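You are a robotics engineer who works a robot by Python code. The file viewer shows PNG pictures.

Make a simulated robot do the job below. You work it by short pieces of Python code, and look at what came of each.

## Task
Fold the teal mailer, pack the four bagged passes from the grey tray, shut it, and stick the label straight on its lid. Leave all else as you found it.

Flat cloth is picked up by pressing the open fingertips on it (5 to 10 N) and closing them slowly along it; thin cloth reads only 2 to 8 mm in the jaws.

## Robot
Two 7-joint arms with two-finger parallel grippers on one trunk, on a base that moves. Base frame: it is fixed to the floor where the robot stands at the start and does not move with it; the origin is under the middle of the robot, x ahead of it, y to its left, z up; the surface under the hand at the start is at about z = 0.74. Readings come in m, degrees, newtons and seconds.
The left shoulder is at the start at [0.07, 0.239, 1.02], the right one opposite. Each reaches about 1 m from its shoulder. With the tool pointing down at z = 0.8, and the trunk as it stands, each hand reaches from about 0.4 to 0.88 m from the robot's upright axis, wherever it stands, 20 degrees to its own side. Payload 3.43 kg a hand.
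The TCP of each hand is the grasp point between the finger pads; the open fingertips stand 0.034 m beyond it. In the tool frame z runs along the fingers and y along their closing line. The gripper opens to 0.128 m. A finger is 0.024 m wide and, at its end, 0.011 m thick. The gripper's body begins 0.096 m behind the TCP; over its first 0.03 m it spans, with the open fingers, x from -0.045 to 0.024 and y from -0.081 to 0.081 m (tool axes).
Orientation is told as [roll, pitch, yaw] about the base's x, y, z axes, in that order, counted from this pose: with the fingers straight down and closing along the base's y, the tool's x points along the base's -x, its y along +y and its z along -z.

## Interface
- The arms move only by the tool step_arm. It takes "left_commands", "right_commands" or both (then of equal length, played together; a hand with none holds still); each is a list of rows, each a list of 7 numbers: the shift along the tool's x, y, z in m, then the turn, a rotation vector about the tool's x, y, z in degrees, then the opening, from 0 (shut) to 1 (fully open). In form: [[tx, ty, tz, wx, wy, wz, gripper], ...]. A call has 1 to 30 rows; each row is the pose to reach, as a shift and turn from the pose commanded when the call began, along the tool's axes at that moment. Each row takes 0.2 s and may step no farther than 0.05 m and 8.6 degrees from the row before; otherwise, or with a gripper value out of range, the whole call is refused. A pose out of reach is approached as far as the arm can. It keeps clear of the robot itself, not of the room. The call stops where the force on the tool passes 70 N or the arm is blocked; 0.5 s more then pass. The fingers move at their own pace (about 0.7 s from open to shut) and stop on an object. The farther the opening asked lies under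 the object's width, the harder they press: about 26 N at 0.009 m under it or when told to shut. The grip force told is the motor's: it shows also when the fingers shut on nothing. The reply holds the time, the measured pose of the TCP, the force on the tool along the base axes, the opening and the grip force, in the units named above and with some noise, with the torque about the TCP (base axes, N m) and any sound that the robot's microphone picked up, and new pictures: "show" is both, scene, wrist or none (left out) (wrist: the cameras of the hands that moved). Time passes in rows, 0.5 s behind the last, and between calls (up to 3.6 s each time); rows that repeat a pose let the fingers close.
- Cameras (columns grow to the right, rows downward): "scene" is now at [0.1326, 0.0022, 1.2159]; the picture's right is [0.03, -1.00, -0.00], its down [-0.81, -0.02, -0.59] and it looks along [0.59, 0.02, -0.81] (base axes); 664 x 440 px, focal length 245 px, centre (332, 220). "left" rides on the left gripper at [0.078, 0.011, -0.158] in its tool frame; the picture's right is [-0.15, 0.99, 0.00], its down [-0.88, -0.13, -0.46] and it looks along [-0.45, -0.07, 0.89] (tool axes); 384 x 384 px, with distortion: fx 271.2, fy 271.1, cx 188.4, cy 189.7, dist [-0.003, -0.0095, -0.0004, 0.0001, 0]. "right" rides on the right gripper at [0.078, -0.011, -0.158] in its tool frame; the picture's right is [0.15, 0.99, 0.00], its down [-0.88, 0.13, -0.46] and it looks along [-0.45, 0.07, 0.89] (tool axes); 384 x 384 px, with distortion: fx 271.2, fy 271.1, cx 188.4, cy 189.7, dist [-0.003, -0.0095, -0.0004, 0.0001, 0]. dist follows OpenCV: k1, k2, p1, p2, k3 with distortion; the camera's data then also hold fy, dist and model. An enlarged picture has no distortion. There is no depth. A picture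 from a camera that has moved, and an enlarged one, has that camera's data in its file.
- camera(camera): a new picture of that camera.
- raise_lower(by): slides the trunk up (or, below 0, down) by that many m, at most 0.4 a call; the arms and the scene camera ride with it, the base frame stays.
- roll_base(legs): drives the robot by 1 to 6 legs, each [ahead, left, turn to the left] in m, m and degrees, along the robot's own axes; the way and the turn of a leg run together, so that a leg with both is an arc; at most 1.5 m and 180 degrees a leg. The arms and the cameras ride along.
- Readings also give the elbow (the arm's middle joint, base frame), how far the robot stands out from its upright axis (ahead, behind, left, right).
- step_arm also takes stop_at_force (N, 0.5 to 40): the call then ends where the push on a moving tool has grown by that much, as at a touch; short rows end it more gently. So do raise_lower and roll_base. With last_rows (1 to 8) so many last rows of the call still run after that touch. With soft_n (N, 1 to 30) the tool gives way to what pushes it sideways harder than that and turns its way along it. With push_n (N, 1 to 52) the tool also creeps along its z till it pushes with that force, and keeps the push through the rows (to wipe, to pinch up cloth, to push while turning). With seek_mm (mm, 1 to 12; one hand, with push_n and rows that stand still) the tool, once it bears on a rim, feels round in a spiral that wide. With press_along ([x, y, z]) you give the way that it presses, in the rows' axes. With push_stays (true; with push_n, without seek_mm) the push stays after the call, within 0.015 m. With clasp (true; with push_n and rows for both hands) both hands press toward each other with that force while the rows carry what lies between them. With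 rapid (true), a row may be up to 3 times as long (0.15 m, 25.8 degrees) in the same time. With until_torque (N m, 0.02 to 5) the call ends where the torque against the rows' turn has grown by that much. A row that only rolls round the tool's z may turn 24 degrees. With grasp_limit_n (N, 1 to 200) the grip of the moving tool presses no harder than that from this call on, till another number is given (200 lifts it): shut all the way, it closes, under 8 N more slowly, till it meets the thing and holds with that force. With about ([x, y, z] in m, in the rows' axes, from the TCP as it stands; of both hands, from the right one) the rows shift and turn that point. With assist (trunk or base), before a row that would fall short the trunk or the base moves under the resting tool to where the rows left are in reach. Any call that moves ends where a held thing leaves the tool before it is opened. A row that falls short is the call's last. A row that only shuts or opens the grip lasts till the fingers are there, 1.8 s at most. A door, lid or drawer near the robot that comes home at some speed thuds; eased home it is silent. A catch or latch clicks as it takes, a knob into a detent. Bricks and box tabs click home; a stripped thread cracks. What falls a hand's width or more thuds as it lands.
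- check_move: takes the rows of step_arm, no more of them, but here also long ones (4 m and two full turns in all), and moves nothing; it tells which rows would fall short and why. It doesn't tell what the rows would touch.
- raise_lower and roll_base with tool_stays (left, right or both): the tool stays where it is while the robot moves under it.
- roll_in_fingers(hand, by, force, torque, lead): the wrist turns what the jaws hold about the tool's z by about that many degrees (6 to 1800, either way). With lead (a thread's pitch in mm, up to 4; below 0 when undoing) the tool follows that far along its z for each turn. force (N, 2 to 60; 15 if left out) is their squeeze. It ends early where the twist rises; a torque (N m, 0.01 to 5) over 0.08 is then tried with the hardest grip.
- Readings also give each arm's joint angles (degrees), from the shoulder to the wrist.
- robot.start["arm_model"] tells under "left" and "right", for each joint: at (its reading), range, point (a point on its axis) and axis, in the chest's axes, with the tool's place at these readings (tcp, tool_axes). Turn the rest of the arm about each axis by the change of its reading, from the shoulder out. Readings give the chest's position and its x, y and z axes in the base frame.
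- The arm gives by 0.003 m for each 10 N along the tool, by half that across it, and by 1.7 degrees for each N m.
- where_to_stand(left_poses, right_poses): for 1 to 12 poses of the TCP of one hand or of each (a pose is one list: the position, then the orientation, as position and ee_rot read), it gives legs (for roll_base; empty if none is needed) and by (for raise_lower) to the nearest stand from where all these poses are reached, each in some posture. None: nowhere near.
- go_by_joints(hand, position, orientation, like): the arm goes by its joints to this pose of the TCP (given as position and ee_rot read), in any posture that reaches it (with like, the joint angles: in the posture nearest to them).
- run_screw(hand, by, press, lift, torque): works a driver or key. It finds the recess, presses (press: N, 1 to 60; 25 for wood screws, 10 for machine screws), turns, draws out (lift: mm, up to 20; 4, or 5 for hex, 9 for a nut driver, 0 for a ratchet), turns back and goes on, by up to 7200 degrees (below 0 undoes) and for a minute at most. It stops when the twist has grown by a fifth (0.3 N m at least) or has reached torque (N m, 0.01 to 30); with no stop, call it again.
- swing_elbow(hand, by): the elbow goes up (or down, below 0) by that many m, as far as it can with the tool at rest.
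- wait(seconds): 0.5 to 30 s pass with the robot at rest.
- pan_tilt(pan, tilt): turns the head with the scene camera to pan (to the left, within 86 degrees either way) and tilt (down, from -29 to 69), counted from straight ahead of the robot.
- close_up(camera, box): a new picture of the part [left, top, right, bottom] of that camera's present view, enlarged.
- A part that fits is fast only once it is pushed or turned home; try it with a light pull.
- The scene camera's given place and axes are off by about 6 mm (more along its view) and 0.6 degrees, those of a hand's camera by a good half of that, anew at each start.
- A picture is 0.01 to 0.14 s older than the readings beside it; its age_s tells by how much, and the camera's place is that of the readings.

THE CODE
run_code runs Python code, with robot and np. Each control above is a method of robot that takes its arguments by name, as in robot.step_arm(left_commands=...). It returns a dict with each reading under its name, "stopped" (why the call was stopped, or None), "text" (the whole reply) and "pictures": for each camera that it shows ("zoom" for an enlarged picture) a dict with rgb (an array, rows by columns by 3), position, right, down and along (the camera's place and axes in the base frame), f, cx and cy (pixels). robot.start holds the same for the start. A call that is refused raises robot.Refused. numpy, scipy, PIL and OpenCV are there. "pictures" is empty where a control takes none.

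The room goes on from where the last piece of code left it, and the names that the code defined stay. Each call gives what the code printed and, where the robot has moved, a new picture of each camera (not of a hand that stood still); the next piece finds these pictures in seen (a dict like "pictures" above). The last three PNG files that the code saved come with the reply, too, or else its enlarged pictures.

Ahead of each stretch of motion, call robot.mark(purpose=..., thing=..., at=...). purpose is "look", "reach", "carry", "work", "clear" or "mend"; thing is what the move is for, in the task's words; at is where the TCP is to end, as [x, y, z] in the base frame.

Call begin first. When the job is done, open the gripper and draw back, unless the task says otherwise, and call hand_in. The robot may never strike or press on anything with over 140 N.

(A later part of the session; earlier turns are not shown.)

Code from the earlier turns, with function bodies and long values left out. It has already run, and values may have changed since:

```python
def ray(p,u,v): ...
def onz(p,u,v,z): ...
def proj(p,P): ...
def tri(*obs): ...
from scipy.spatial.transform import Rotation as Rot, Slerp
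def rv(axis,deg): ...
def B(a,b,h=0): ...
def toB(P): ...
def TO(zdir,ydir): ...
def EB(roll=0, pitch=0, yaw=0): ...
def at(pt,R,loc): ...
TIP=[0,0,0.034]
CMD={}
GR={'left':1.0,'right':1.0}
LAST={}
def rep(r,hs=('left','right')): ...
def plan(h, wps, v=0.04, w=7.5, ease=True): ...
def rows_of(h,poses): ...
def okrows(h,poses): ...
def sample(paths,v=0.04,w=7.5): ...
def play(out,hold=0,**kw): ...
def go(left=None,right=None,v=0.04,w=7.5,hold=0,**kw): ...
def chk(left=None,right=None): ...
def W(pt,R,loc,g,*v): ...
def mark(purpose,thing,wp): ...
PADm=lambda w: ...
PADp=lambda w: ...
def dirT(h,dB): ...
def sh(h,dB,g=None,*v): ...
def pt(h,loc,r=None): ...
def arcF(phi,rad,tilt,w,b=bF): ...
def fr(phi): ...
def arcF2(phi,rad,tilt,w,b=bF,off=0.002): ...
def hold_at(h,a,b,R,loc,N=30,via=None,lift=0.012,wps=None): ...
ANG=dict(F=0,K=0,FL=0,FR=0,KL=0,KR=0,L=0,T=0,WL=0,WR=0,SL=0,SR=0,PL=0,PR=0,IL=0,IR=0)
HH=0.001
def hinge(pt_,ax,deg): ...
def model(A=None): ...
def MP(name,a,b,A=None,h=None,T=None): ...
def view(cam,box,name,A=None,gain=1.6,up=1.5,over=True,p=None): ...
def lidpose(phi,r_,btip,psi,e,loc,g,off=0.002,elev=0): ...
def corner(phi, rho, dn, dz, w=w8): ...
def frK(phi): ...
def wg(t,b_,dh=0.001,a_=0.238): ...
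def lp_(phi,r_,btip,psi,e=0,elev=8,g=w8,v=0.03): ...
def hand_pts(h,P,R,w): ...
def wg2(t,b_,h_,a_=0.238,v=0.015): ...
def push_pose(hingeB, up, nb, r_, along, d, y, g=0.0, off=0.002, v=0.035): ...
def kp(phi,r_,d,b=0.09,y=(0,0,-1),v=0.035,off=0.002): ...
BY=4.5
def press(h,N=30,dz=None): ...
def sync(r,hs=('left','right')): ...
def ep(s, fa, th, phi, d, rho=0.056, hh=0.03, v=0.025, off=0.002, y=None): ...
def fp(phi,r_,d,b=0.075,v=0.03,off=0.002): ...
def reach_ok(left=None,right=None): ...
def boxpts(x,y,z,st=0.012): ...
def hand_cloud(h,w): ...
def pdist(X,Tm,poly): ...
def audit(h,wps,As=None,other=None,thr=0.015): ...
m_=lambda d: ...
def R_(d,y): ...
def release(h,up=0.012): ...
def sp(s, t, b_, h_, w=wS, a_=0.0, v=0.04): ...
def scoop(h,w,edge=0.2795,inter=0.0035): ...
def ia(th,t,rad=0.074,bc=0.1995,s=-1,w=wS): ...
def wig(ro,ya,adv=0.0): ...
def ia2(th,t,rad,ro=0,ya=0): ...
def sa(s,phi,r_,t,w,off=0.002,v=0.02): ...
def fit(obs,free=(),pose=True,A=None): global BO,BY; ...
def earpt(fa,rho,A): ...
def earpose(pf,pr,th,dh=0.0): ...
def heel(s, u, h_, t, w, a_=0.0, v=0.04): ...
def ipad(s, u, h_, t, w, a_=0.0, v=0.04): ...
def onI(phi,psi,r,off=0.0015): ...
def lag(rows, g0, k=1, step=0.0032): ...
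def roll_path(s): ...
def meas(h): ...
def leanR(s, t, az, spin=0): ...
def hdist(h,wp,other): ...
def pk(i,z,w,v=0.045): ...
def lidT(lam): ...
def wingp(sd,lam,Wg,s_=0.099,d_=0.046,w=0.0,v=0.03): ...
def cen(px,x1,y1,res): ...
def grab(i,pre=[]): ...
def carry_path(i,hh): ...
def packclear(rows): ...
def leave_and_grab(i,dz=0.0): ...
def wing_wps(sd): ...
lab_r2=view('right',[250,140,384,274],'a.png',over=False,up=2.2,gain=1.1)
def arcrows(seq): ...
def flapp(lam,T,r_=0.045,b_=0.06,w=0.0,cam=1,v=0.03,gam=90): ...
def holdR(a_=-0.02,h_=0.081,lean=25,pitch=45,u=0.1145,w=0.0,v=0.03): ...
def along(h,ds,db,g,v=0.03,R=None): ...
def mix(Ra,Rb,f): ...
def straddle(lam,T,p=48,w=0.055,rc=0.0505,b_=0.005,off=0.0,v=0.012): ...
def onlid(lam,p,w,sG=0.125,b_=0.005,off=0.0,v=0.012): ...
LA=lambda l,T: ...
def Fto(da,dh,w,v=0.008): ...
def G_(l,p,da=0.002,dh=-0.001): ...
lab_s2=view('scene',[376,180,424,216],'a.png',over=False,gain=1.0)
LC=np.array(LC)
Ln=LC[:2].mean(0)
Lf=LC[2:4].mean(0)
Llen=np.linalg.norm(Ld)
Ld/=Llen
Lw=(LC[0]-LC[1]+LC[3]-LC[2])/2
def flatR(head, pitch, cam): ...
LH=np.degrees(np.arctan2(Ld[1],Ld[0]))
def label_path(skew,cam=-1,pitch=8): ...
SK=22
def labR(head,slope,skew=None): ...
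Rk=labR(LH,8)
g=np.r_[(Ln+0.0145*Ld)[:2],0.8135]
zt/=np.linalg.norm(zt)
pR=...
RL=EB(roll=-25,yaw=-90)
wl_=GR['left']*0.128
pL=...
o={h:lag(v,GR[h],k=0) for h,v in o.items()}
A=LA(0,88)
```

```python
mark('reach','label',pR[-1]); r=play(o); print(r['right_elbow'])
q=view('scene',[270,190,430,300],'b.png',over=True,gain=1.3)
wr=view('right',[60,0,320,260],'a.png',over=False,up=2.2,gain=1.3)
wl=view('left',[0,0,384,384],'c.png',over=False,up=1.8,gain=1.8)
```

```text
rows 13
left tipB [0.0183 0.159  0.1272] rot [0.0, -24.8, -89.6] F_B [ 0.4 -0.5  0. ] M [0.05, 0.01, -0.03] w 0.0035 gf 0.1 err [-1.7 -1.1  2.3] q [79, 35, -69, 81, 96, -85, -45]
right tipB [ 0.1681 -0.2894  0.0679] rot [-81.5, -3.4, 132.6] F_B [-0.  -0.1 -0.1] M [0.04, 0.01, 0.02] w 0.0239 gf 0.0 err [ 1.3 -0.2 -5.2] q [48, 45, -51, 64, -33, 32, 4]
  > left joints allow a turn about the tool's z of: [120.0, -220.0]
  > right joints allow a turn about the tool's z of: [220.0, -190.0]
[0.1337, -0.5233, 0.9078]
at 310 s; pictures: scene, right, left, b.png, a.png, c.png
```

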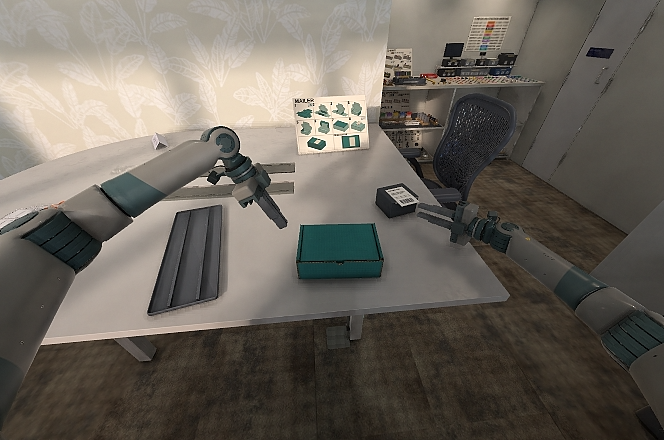

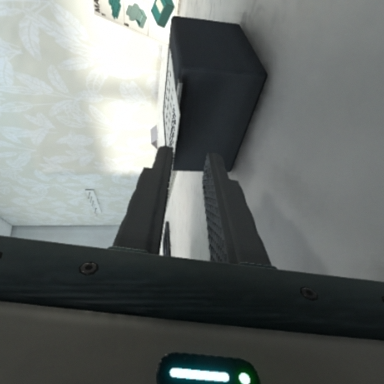

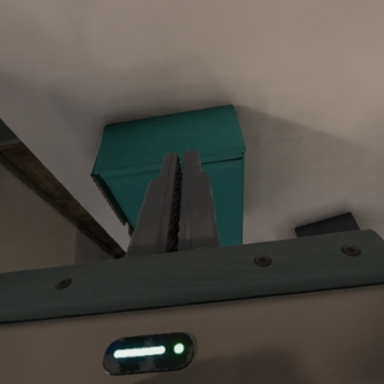

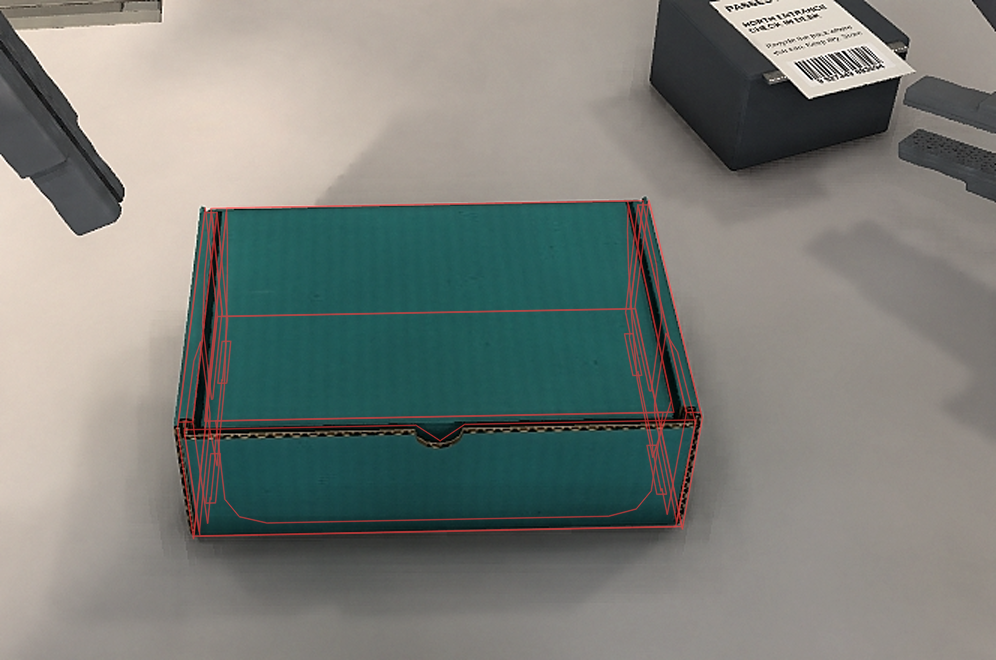

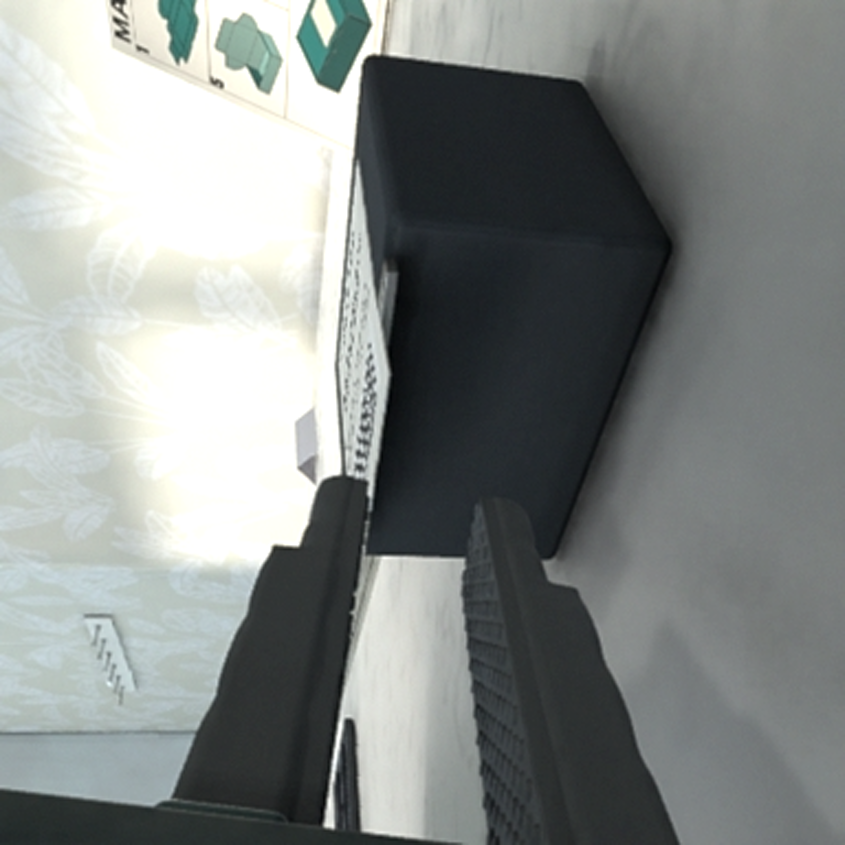

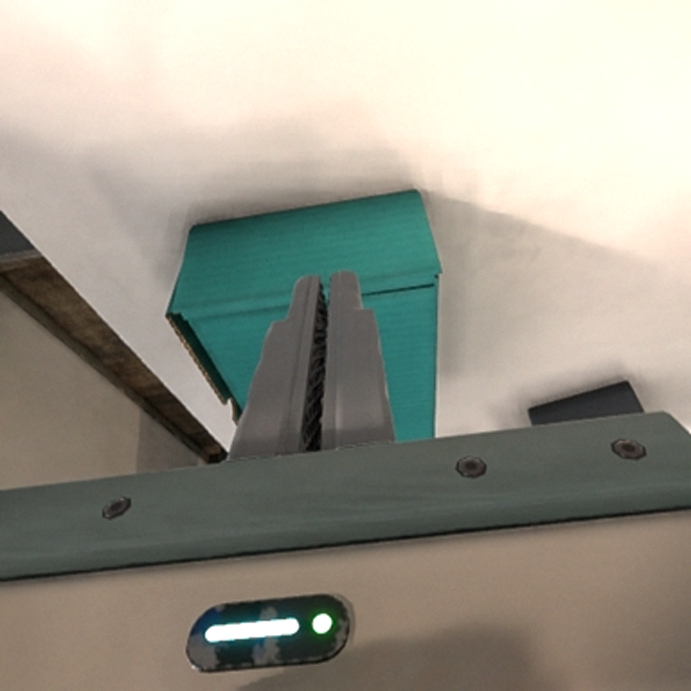

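```python
for n,a,b,c in[('nr',(389,373),(111,683),(851,407)),('fr',(358,160),(671,607),(530,131))]:
    print(n,tri((wr,*a),(lab_r2,*b)),tri((wr,*a),(lab_s2,*c)))
print(tri((wr,390,262),(lab_r2,230,707)))
for z in(0.811,0.813,0.815):
    Q=np.array([onz(lab_r2,*p,z) for p in[(80,382),(111,683),(671,607),(693,285)]]); d=Q[2:].mean(0)-Q[:2].mean(0); print(z,Q[:2].mean(0).round(4),np.linalg.norm(d).round(4),np.linalg.norm(Q[0]-Q[1]).round(4),np.degrees(np.arctan2(d[1],d[0])).round(1), (((onz(lab_r2,201,306,z)+onz(lab_r2,230,707,z))/2-Q[:2].mean(0))@d/np.linalg.norm(d)).round(4))
Pm,Rm,wm=meas('right'); print(Pm+Rm@TIP, proj(wr,Pm+Rm@np.array([0.012,-wm/2,0.034])),proj(wr,Pm+Rm@np.array([0.012,wm/2,0.034])))
```

```text
nr (array([ 0.69691629, -0.32003638,  0.81412628]), [0.0001, 0.0001]) (array([ 0.69841501, -0.31813663,  0.81401746]), [0.0002, 0.0002])
fr (array([ 0.8023037 , -0.27953642,  0.81511732]), [0.0004, 0.0004]) (array([ 0.80324081, -0.27857645,  0.81510317]), [0.0005, 0.0005])
(array([ 0.72483658, -0.32331671,  0.81303335]), [0.0007, 0.0007])
0.811 [ 0.6851 -0.2864  0.811 ] 0.1146 0.0766 20.2 0.0244
0.813 [ 0.6843 -0.2851  0.813 ] 0.1138 0.076 20.2 0.0243
0.815 [ 0.6836 -0.2838  0.815 ] 0.1131 0.0755 20.2 0.0241
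[ 0.66495066 -0.30831961  0.80768333] [369.68461705 465.27345596] [474.12516132 480.87223284]
at 310 s; pictures: none, as the robot has not moved
```

```python
Ln=np.array([0.684,-0.2847,0.814]); LH=20.2; Ld=np.array([np.cos(np.radians(LH)),np.sin(np.radians(LH)),0]); Rk=labR(LH,7)
sync(LAST,('right',)); g=Ln+0.0148*Ld; g[2]=0.8135
pR=[W(g-0.022*zt,Rk,TIP,None,0.014),W(g,Rk,TIP,None,0.012)]
if reach_ok(right=pR):
    mark('reach','label',pR[-1]); r=go(right=pR); Pm,Rm,wm=meas('right'); print((Pm+Rm@TIP).round(4),g)
    wr=view('right',[110,60,270,220],'a.png',over=False,up=2.2,gain=1.6)
    q=view('scene',[385,180,445,220],'b.png',over=False,gain=1.3)
```

```text
every row is in reach
rows 4
right tipB [ 0.1995 -0.2603  0.0742] rot [-83.7, -2.6, 132.1] F_B [-0.2 -0.4  0.4] M [-0.01, 0.02, 0.04] w 0.0239 gf 0.0 err [-1.8  0.6  0.4] q [50, 39, -50, 58, -34, 33, 1]
  > right joints allow a turn about the tool's z of: [220.0, -190.0]
[ 0.6961 -0.279   0.814 ] [ 0.6978897  -0.27958959  0.8135    ]
at 311 s; pictures: scene, right, a.png, b.png
```

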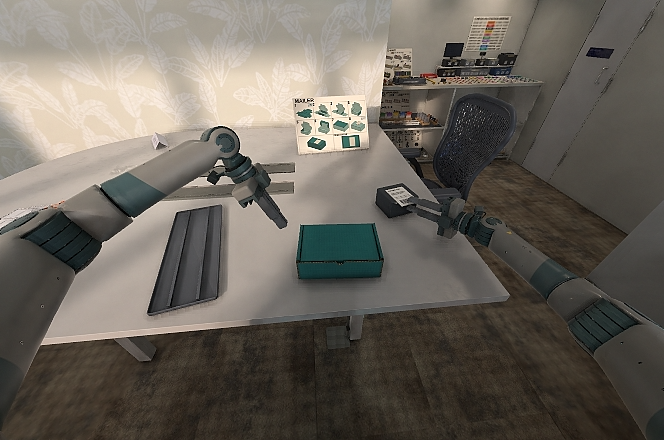

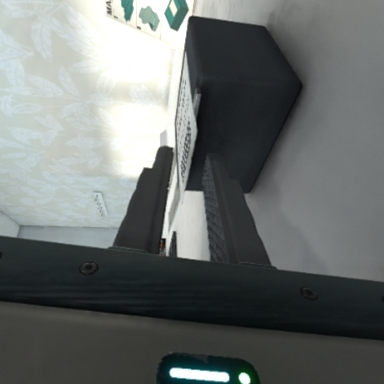

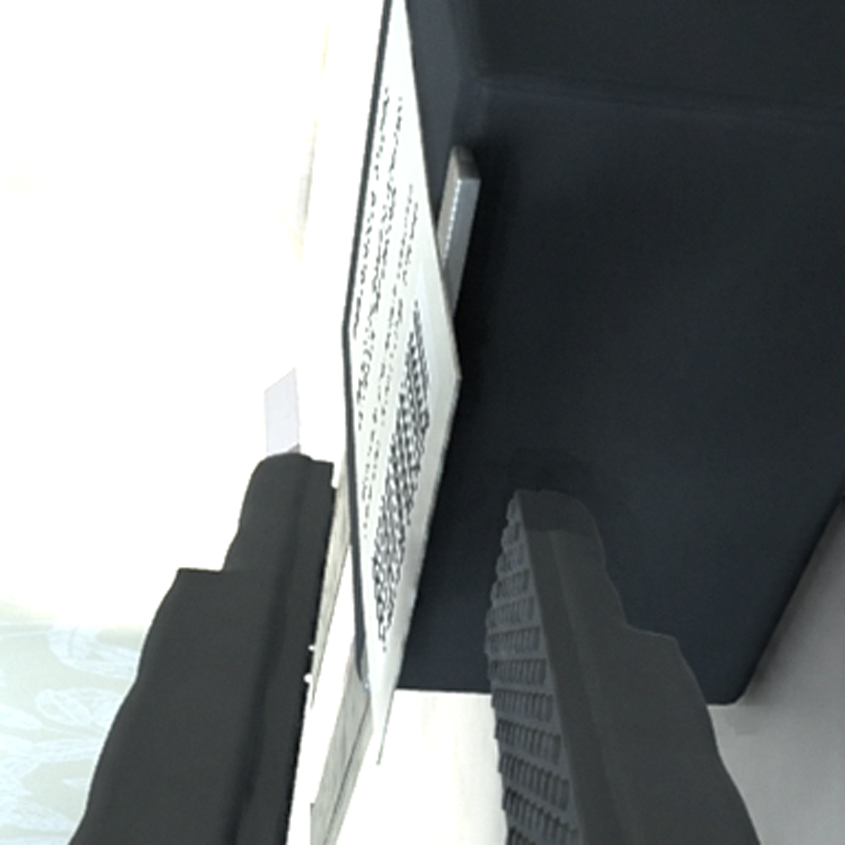

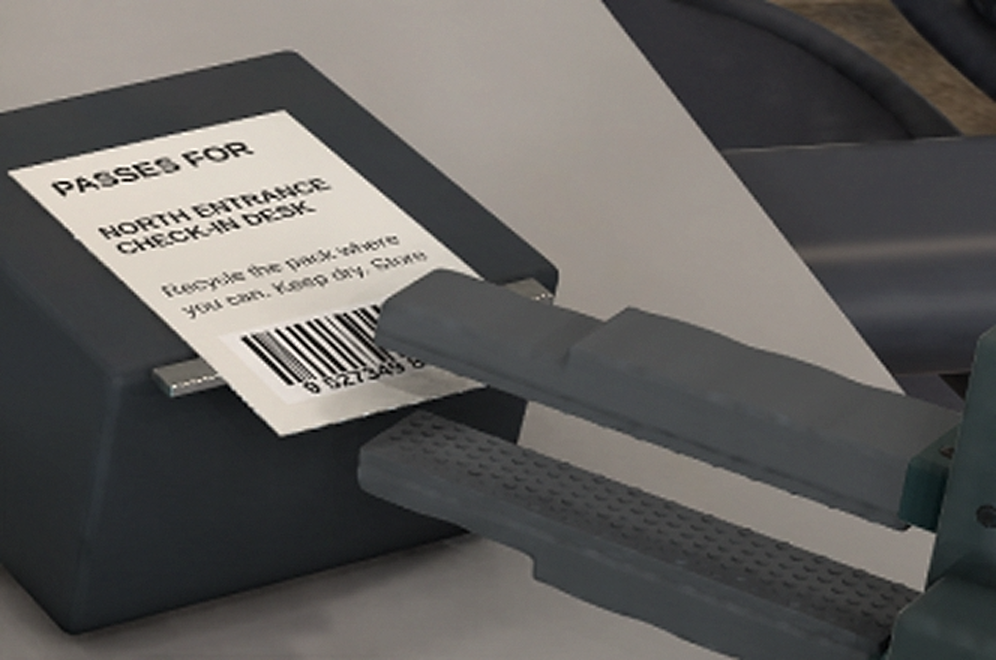

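```python
P,R=CMD['right']; P=P+0.003*Ld
mark('reach','label',P); r=play({'right':[(P,R,GR['right']),(P,R,0.0),(P,R,0.0)]})
wr=view('right',[110,60,270,220],'c.png',over=False,up=2.2,gain=1.6)
wp=(P+np.array([0,0,0.022])-0.008*Ld,R,0.0,0.005); mark('work','label',wp); r=go(right=[wp],stop_at_force=10)
wr=view('right',[110,20,310,220],'a.png',over=False,up=2.2,gain=1.6)
q=view('scene',[375,175,445,220],'b.png',over=False,gain=1.3)
```

```text
rows 3
right tipB [ 0.2017 -0.2598  0.0771] rot [-84.3, -2.4, 132.4] F_B [-4.3 -0.6  5.9] M [0.09, -0.29, -0.07] w 0.0003 gf 26.4 err [-2.3 -0.1  3. ] q [50, 38, -49, 57, -34, 33, 0]
  > right joints allow a turn about the tool's z of: [220.0, -190.0]
rows 5
right tipB [ 0.1964 -0.2621  0.0956] rot [-83.6, -2.6, 132.1] F_B [ 0.4 -0.2 -0.5] M [0.02, -0.02, -0.01] w 0.0003 gf 25.8 err [-0.1  0.5 -0.1] q [51, 41, -51, 62, -34, 31, 4]
  > right joints allow a turn about the tool's z of: [220.0, -190.0]
at 314 s; pictures: scene, right, c.png, a.png, b.png
```

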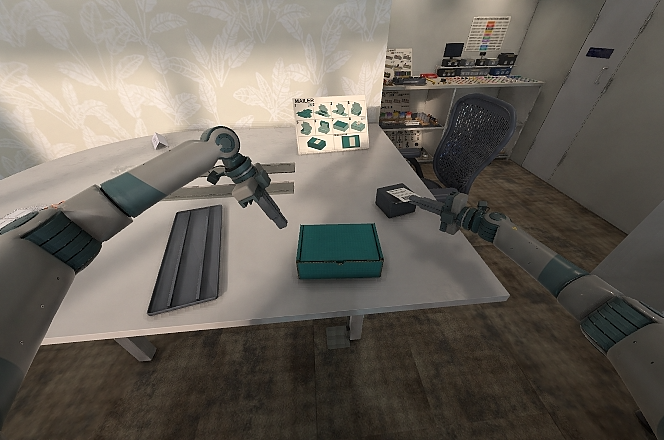

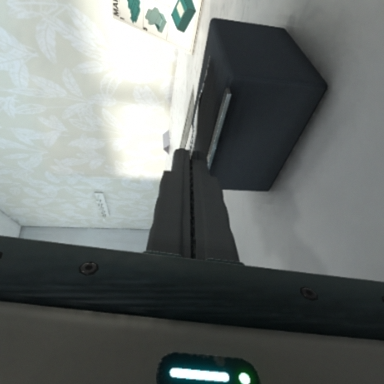

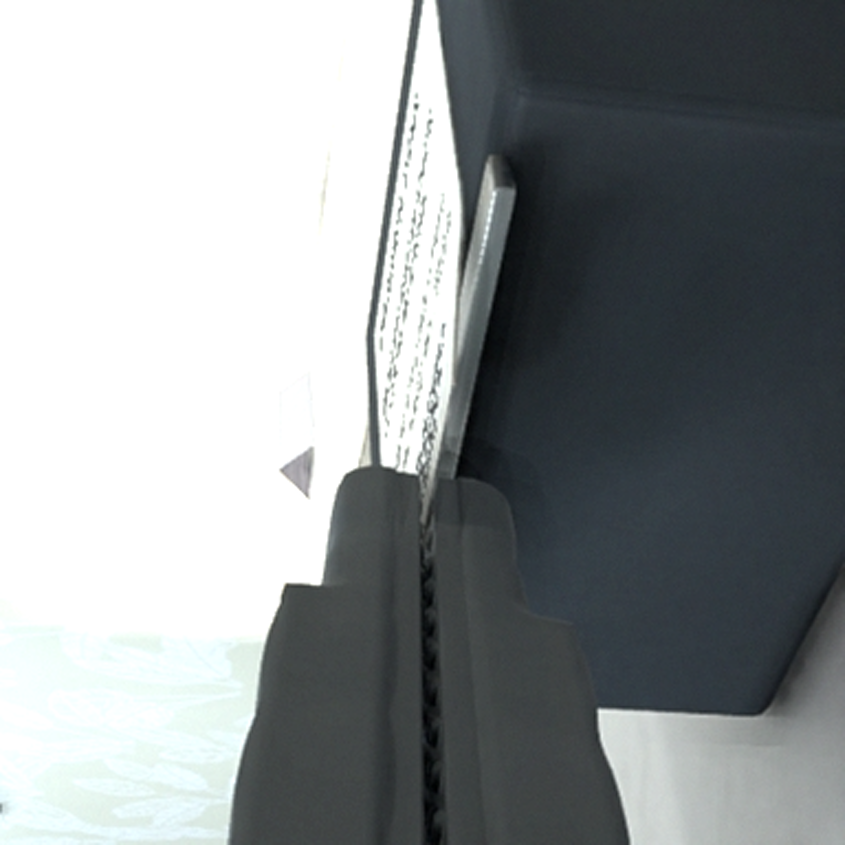

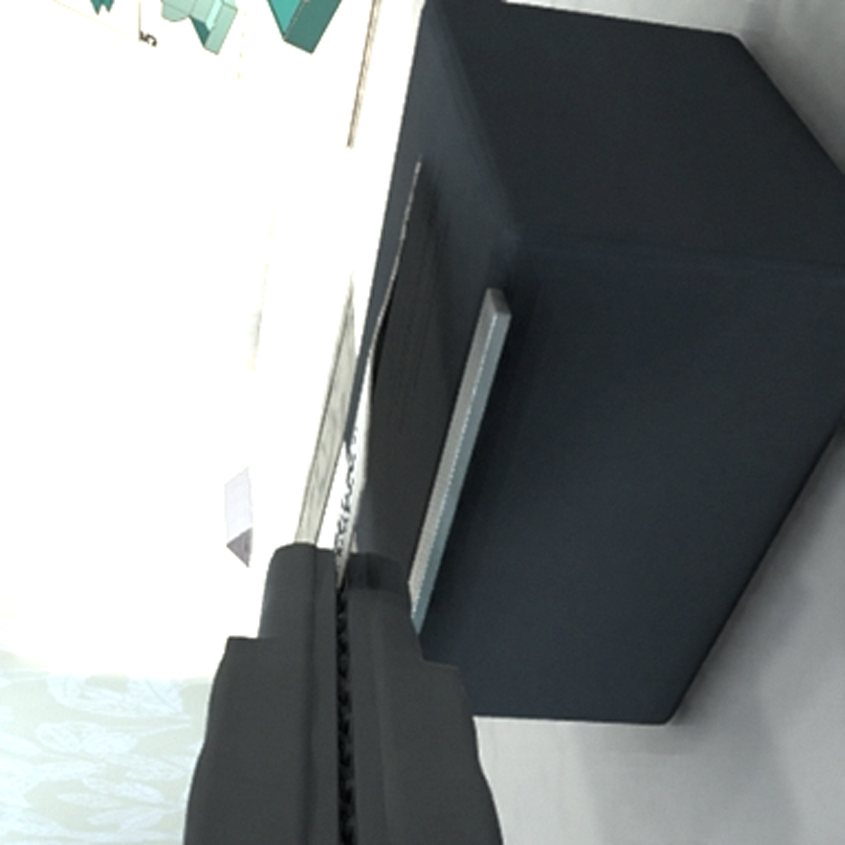

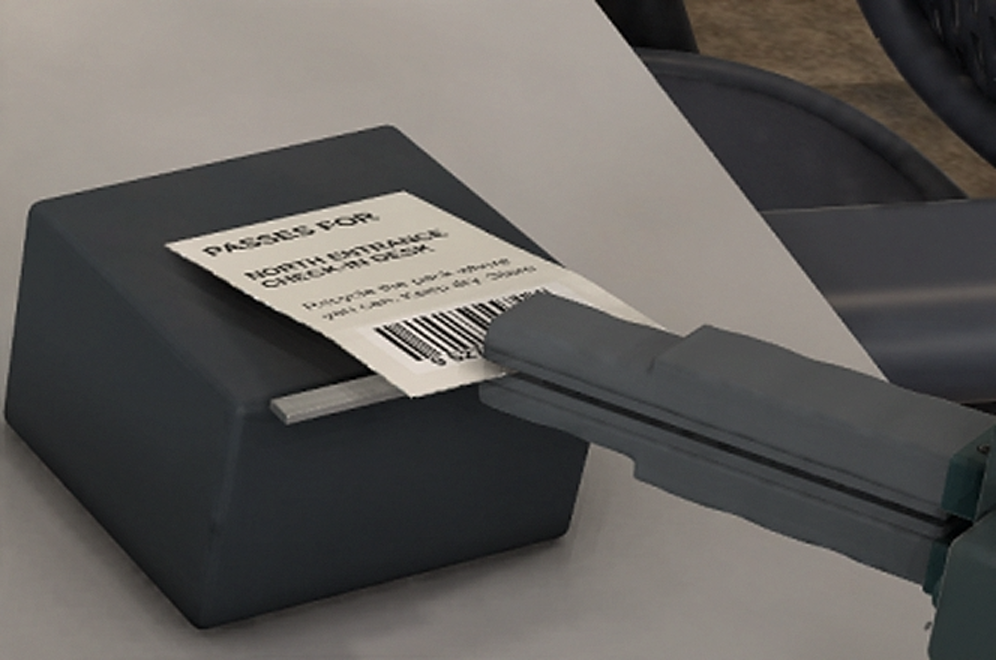

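```python
sync(LAST,('right',)); P,R=CMD['right']
pR=[(P+np.array([0,0,0.03])-0.012*Ld,R,0.0,0.012),(P+np.array([0,0,0.055])-0.05*Ld,R,0.0,0.025)]
mark('carry','label',pR[-1]); r=go(right=pR)
wr=view('right',[110,20,310,220],'a.png',over=False,up=2.2,gain=1.6)
q=view('scene',[370,170,450,225],'b.png',over=False,gain=1.2)
```

```text
rows 5
right tipB [ 0.1475 -0.2769  0.1504] rot [-83.6, -2.6, 132.1] F_B [ 1.  -0.6 -0.6] M [0.01, -0.03, -0.01] w 0.0003 gf 25.9 err [-1.9  2.1 -0.2] q [51, 52, -55, 78, -35, 23, 13]
  > right joints allow a turn about the tool's z of: [230.0, -200.0]
at 315 s; pictures: scene, right, a.png, b.png
```

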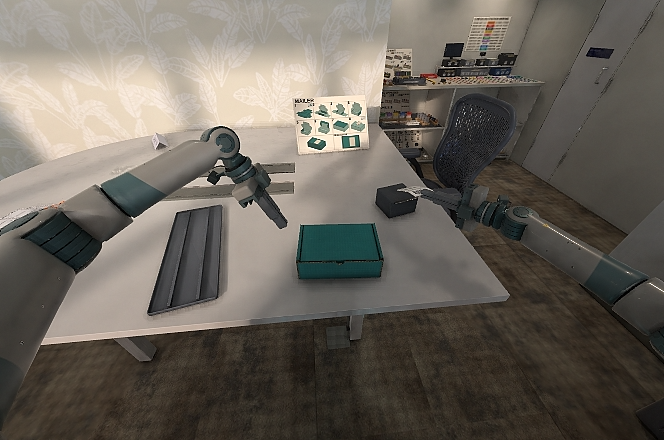

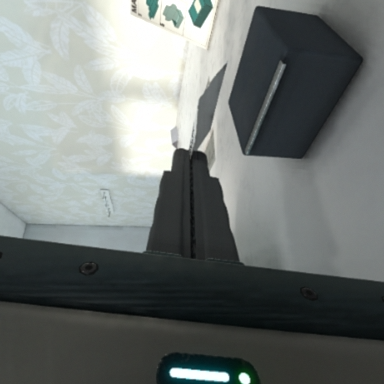

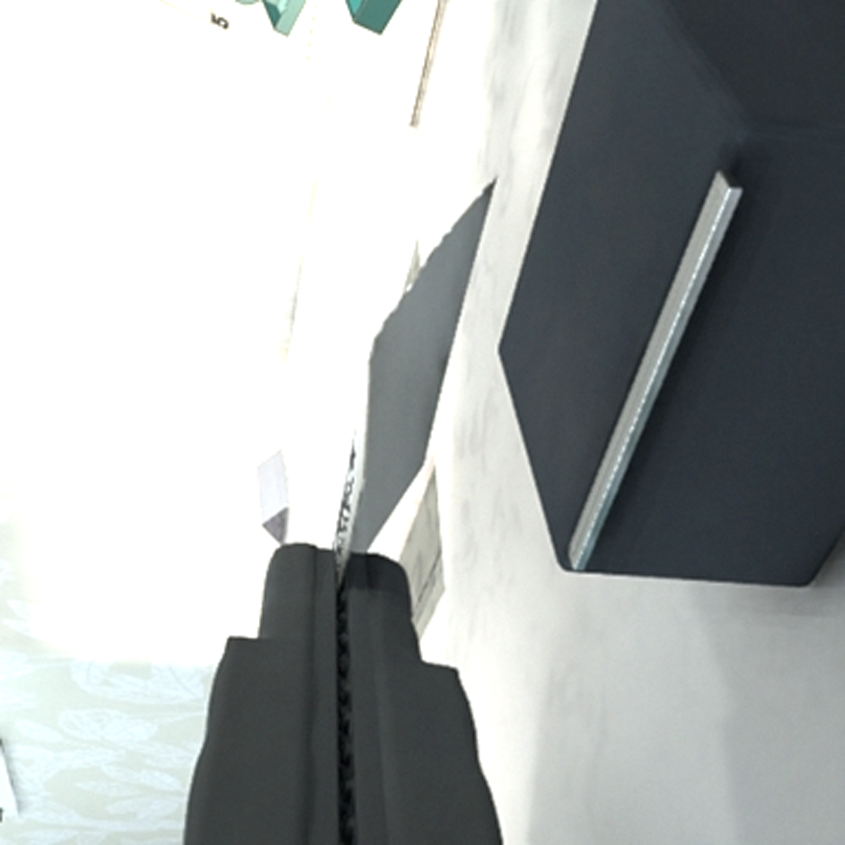

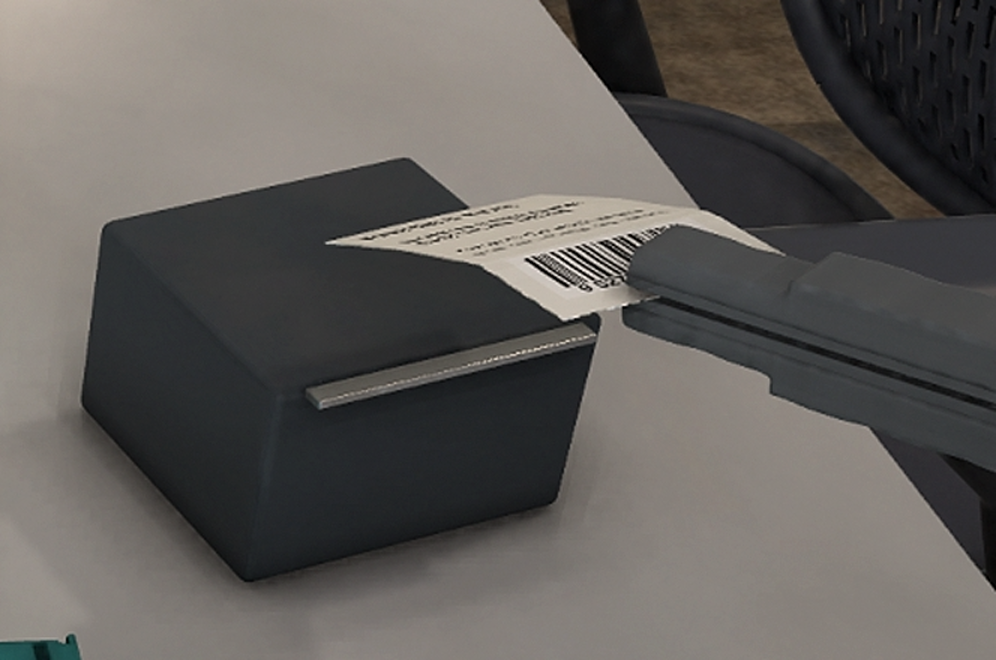

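```python
Pm,Rm,wm=meas('right'); LT={}
for n,a,b in[('fr',(496,178),(541,195)),('fl',(426,461),(325,241)),('hr',(374,342),(705,209))]:
    X,e=tri((wr,*a),(q,*b)); LT[n]=(X-Pm)@Rm; print(n,X.round(4),e)
for n,b in[('hl',(480,264)),('nl',(559,318))]:
    o_,d=ray(q,*b); nn=Rm[:,1]; X=o_+d*((Pm-o_)@nn)/(d@nn); LT[n]=(X-Pm)@Rm; print(n,X.round(4))
Wd={k:Pm+Rm@v for k,v in LT.items()}
for a,b in[('fl','fr'),('hl','hr')]: d=Wd[a]-Wd[b]; print(a,np.linalg.norm(d).round(4),'head',(np.degrees(np.arctan2(d[1],d[0]))-90).round(1),'dz',d[2].round(4))
for a,b in[('hl','nl'),('fl','hl'),('fr','hr')]: d=Wd[a]-Wd[b]; print(a,np.linalg.norm(d).round(4),'head',np.degrees(np.arctan2(d[1],d[0])).round(1),'slope',np.degrees(np.arcsin(d[2]/np.linalg.norm(d))).round(1))
print({k:v.round(4) for k,v in LT.items()})
qb=view('scene',[285,215,395,290],'b.png',over=False,gain=1.6)
```

```text
fr [ 0.7414 -0.2999  0.8544] [0.0002, 0.0002]
fl [ 0.7177 -0.2291  0.8537] [0.0001, 0.0001]
hr [ 0.6792 -0.3229  0.8863] [0.0001, 0.0001]
hl [ 0.6497 -0.2517  0.8878]
nl [ 0.6159 -0.2631  0.8921]
fl 0.0747 head 18.5 dz -0.0008
hl 0.077 head 22.5 dz 0.0015
hl 0.0359 head 18.7 slope -6.9
fl 0.0794 head 18.4 slope -25.4
fr 0.0735 head 20.3 slope -25.6
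{'fr': array([0.0695, 0.0247, 0.1067]), 'fl': array([0.0012, 0.0252, 0.1368]), 'hr': array([0.0435, 0.0011, 0.0421]), 'hl': array([-0.0291,  0.    ,  0.068 ]), 'nl': array([-0.0434,  0.    ,  0.035 ])}
at 315 s; pictures: b.png
```

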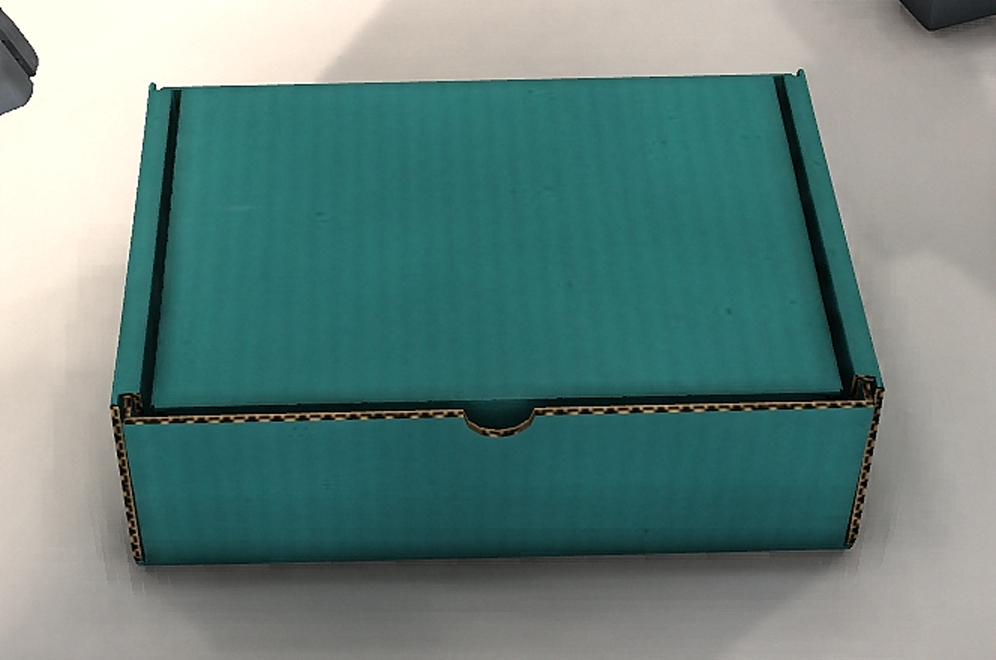

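```python
obs=[(qb,'SL',.078,.197,152,87),(qb,'SR',.078,-.197,801,72),(qb,'SL',-.078,.197,115,406),(qb,'SR',-.078,-.197,880,390),(qb,'F',-.155,.1155,124,421),(qb,'F',-.155,-.1155,872,404),(qb,'base',-.0765,.1185,140,562),(qb,'base',-.0765,-.1185,849,546),
(qb,'L',.304,.107,156,404,-0.0015),(qb,'L',.304,-.107,841,390,-0.0015),(qb,'L',.155,.107,181,89,-0.0015),(qb,'L',.155,-.107,774,75,-0.0015)]
fit(obs,free=['F','K','L']); print('lam',180-ANG['K']-ANG['L'],[toB(MP('L',a,0,h=HH-0.0015)).round(4) for a in(.155,.304)])
z=view('scene',[328,128,372,158],'a.png',over=False,gain=0.9)
```

```text
BO [ 0.4963 -0.0187  0.7398] BY 0.72 {'F': 84.9, 'K': 92.2, 'L': 89.4} res [ 0.3 -3.6  0.8 -2.4 -1.7  0.7  1.8 -1.1 -2.4 -0.2  3.3 -0.7 -2.6  2.
  3.   0.8 -3.8  1.4  1.3 -0.6  1.8 -1.4 -1.4  0. ]
lam -1.5613985712269738 [array([0.0735, 0.    , 0.0809]), array([-0.0755,  0.    ,  0.0769])]
at 315 s; pictures: a.png
```

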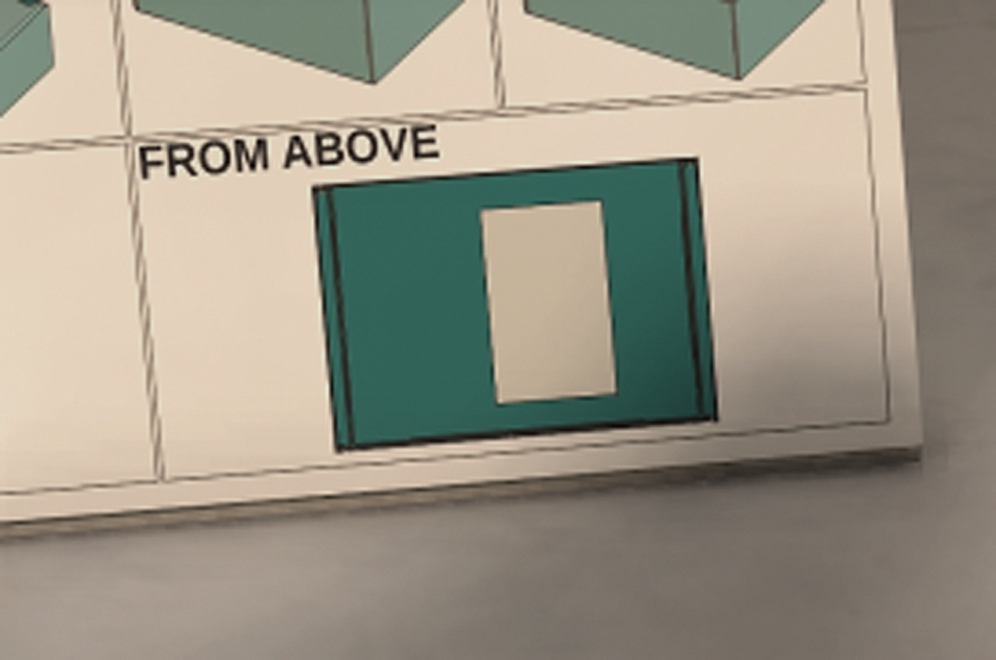

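```python
SK=22.7; Nt=[-0.0086,0,0.0197]; Ft=[0.0354,0.025,0.1218]; LB=-0.020
Rp=labR(BY,7); hov=W(B(0.055,LB,0.092),Rp,Ft,0.0,0.025)
print(toB(hov[0]+Rp@np.array(Nt)),toB(hov[0]+Rp@TIP))
P,R=CMD['right']
pR=[W(B(0.03,-0.15,0.152),mix(R,Rp,0.5),TIP,0.0,0.035),W(B(-0.028,-0.045,0.142),mix(R,Rp,0.92),TIP,0.0,0.035),hov]
if reach_ok(right=pR+[W(B(-0.057,LB,0.095),Rp,Nt,0.0),W(B(-0.11,LB-0.02,0.105),Rp,Nt,0.01)]):
    mark('carry','label',hov); r=go(right=pR,w=5); print(r['right_elbow'],pt('right',Nt),pt('right',Ft))
    q=view('scene',[285,205,405,290],'b.png',over=False,gain=1.1)
    wr=view('right',[90,20,320,250],'a.png',over=False,up=2.2,gain=1.6)
    wl=view('left',[60,80,280,300],'c.png',over=False,up=2,gain=1.8)
```

```text
[-0.05229562 -0.01880933  0.13036199] [-0.0359076 -0.0212247  0.1283498]
every row is in reach
rows 10
right tipB [-0.0368 -0.0205  0.1292] rot [-83.7, -2.8, 113.4] F_B [-0.5 -1.  -0.2] M [-0.01, -0.01, 0.02] w 0.0002 gf 26.5 err [-0.9  0.6  0.7] q [60, 39, -93, 128, -26, -67, 3]
  > right joints allow a turn about the tool's z of: [260.0, -220.0]
[0.1851, -0.4841, 0.9291] [-0.05318269 -0.01815909  0.13116092] [ 0.05418849 -0.01900205  0.09300168]
at 318 s; pictures: scene, right, b.png, a.png, c.png
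```

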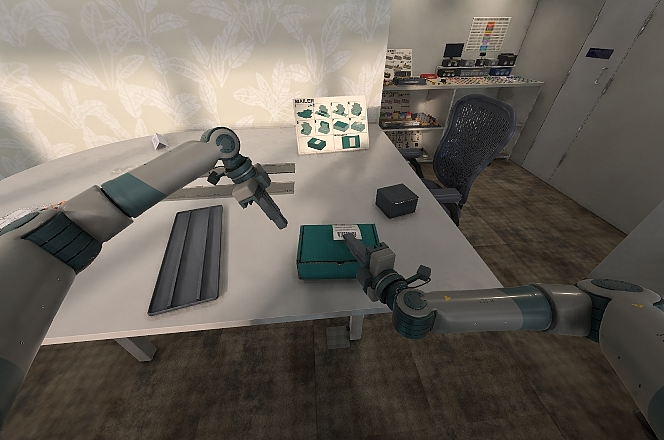

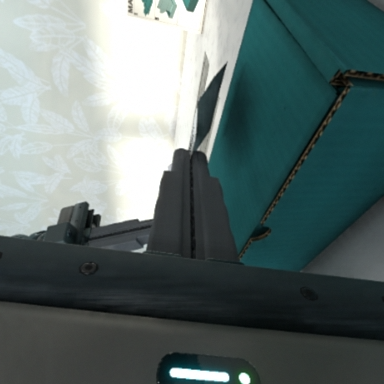

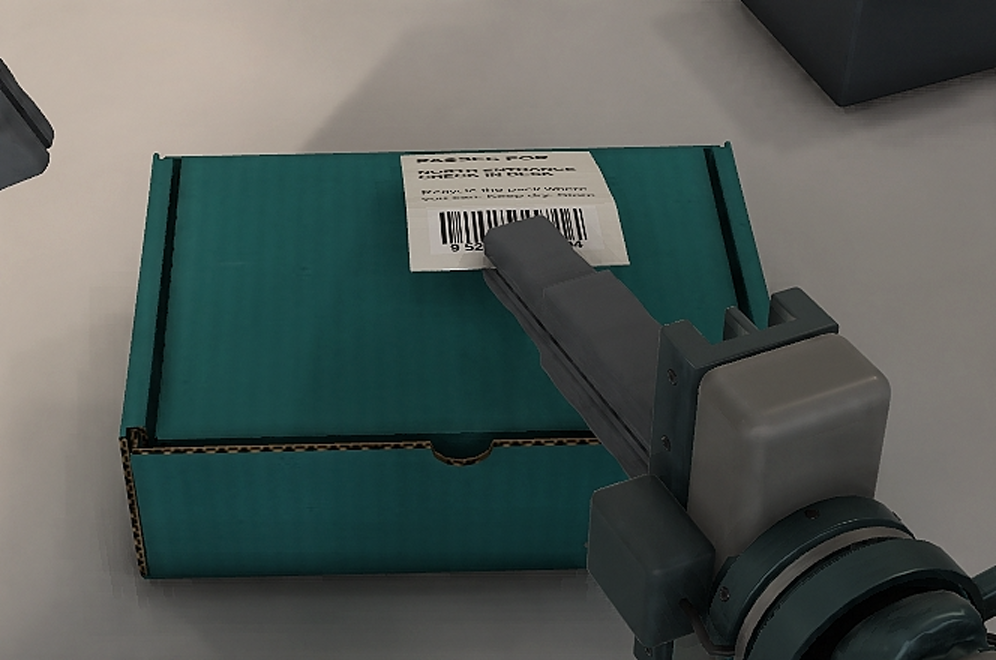

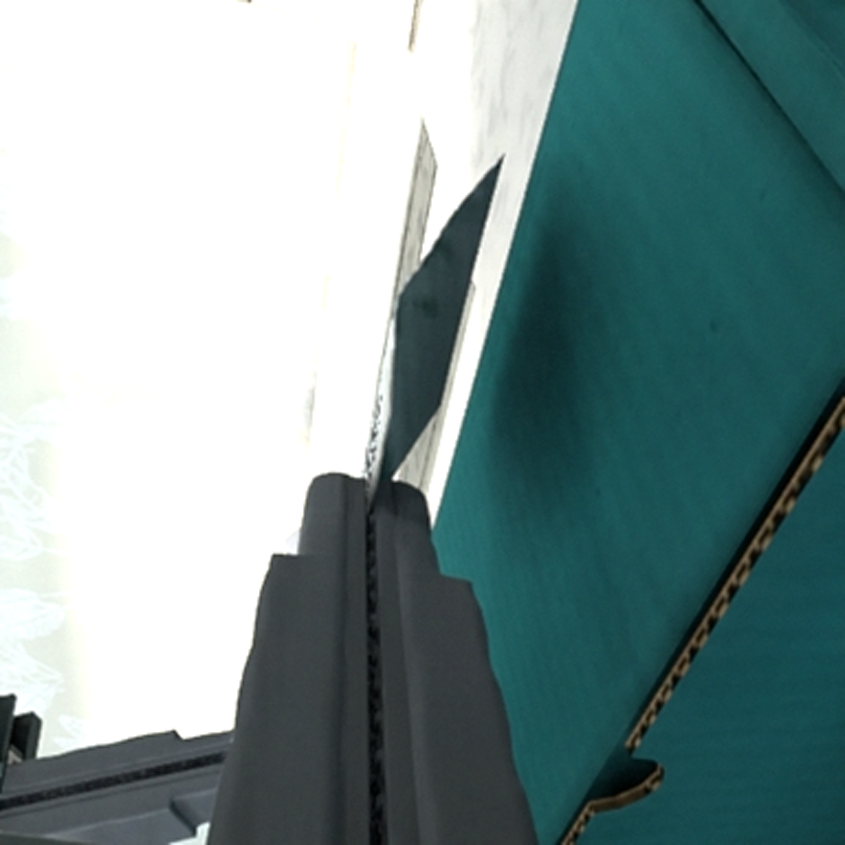

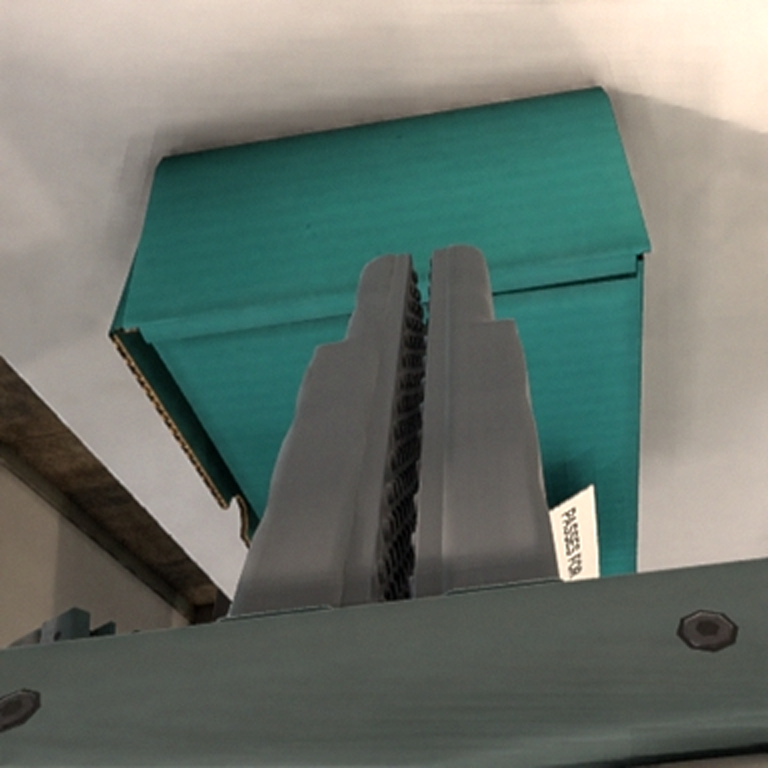

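```python
Pm,Rm,wm=meas('right')
fr,e1=tri((q,590,152),(wr,504,156)); fl,e2=tri((q,400,155),(wr,441,406),(wl,594,484)); print(toB(fr).round(4),e1,toB(fl).round(4),e2)
def onpad(u,v):
    o_,d=ray(q,u,v); nn=Rm[:,1]; return toB(o_+d*((Pm-o_)@nn)/(d@nn))
nl,nr,hl,hr=onpad(411,271),onpad(630,264),onpad(406,204),onpad(615,200); print(nl.round(4),nr.round(4),hl.round(4),hr.round(4))
N=(nl+nr)/2; F_=(toB(fl)+toB(fr))/2; print('axis',np.degrees(np.arctan2(F_[1]-N[1],F_[0]-N[0])).round(2),'near edge',np.degrees(np.arctan2(nr[0]-nl[0],nl[1]-nr[1])).round(2),'far edge',np.degrees(np.arctan2(toB(fr)[0]-toB(fl)[0],toB(fl)[1]-toB(fr)[1])).round(2),N,F_)
for a,b in[((157,156),(728,144)),((135,452),(600,441))]:
    A_,B_=toB(onz(q,*a,0.82)),toB(onz(q,*b,0.82)); print('box edge',np.degrees(np.arctan2(B_[0]-A_[0],A_[1]-B_[1])).round(2),A_.round(4),B_.round(4))
```

```text
[ 0.0552 -0.0577  0.0936] [0.0008, 0.0008] [0.0561 0.0177 0.0943] [0.0003, 0.0013, 0.0015]
[-0.0508  0.0165  0.131 ] [-0.0493 -0.0592  0.1306] [-0.0102  0.0171  0.1261] [-0.0102 -0.0587  0.1259]
axis 0.75 near edge 1.16 far edge -0.65 [-0.05003509 -0.02137144  0.13077253] [ 0.05562611 -0.01998833  0.09397037]
box edge 0.02 [0.0755 0.1177 0.0802] [ 0.0756 -0.1181  0.0802]
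box edge 0.06 [-0.0849  0.1132  0.0802] [-0.0847 -0.048   0.0802]
at 318 s; pictures: none, as the robot has not moved
```

```python
Ntm=(B(*N)-Pm)@Rm; P,R=CMD['right']; Nc=toB(P+R@Ntm); off=Nc-N; print('cmd-meas',off.round(4))
Rq=rv([0,0,1],-0.4)@R
def Np(a_,h_,v=0.007): return W(B(*(np.array([a_,-0.0205,h_])+off)),Rq,Ntm,0.0,v)
pR=[Np(-0.050,0.117),Np(-0.0535,0.107),Np(-0.056,0.098)]
RV=EB(yaw=-90); wl_=GR['left']*0.128
pL=[W(B(0.032,0.05,0.128),mix(CMD['left'][1],RV,0.7),TIP,wl_),W(B(0.038,-0.016,0.112),RV,TIP,wl_,0.03),W(B(0.038,-0.020,0.090),RV,TIP,wl_,0.012)]
oL=sample({'left':pL})['left']; oR=sample({'right':pR})['right']; print(len(oL),len(oR)); n=max(len(oL),len(oR))
o={'left':oL+[oL[-1]]*(n-len(oL)),'right':oR+[oR[-1]]*(n-len(oR))}
print(hdist('left',pL[-1],(pR[-1][0],pR[-1][1],0.0)))
if reach_ok(left=pL,right=pR):
    mark('carry','label',pR[-1]); r=play(o); print(pt('right',Ntm))
    q=view('scene',[305,210,385,275],'b.png',over=False,gain=1.1)
    wr=view('right',[90,20,320,250],'a.png',over=False,up=2.2,gain=1.6)
```

```text
cmd-meas [ 0.0009 -0.0007 -0.0008]
8 5
[61, 173, 114, 129]
every row is in reach
rows 8
left tipB [ 0.0373 -0.0207  0.0907] rot [0.0, 0.0, -89.4] F_B [-0.4  0.2 -0.8] M [0.0, 0.01, -0.01] w 0.0035 gf 0.0 err [-0.7 -0.7  0.7] q [86, 2, -84, 57, 83, -93, -34]
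right tipB [-0.0431 -0.0191  0.0952] rot [-83.7, -3.0, 112.8] F_B [-0.4  0.2 -0.3] M [-0.02, -0.01, 0.02] w 0.0002 gf 25.8 err [-1.3  1.4 -0.5] q [56, 38, -94, 126, -31, -66, 4]
  > left joints allow a turn about the tool's z of: [130.0, -210.0]
  > right joints allow a turn about the tool's z of: [270.0, -220.0]
[-0.05638767 -0.01977126  0.09678832]
at 321 s; pictures: scene, right, left, b.png, a.png
```

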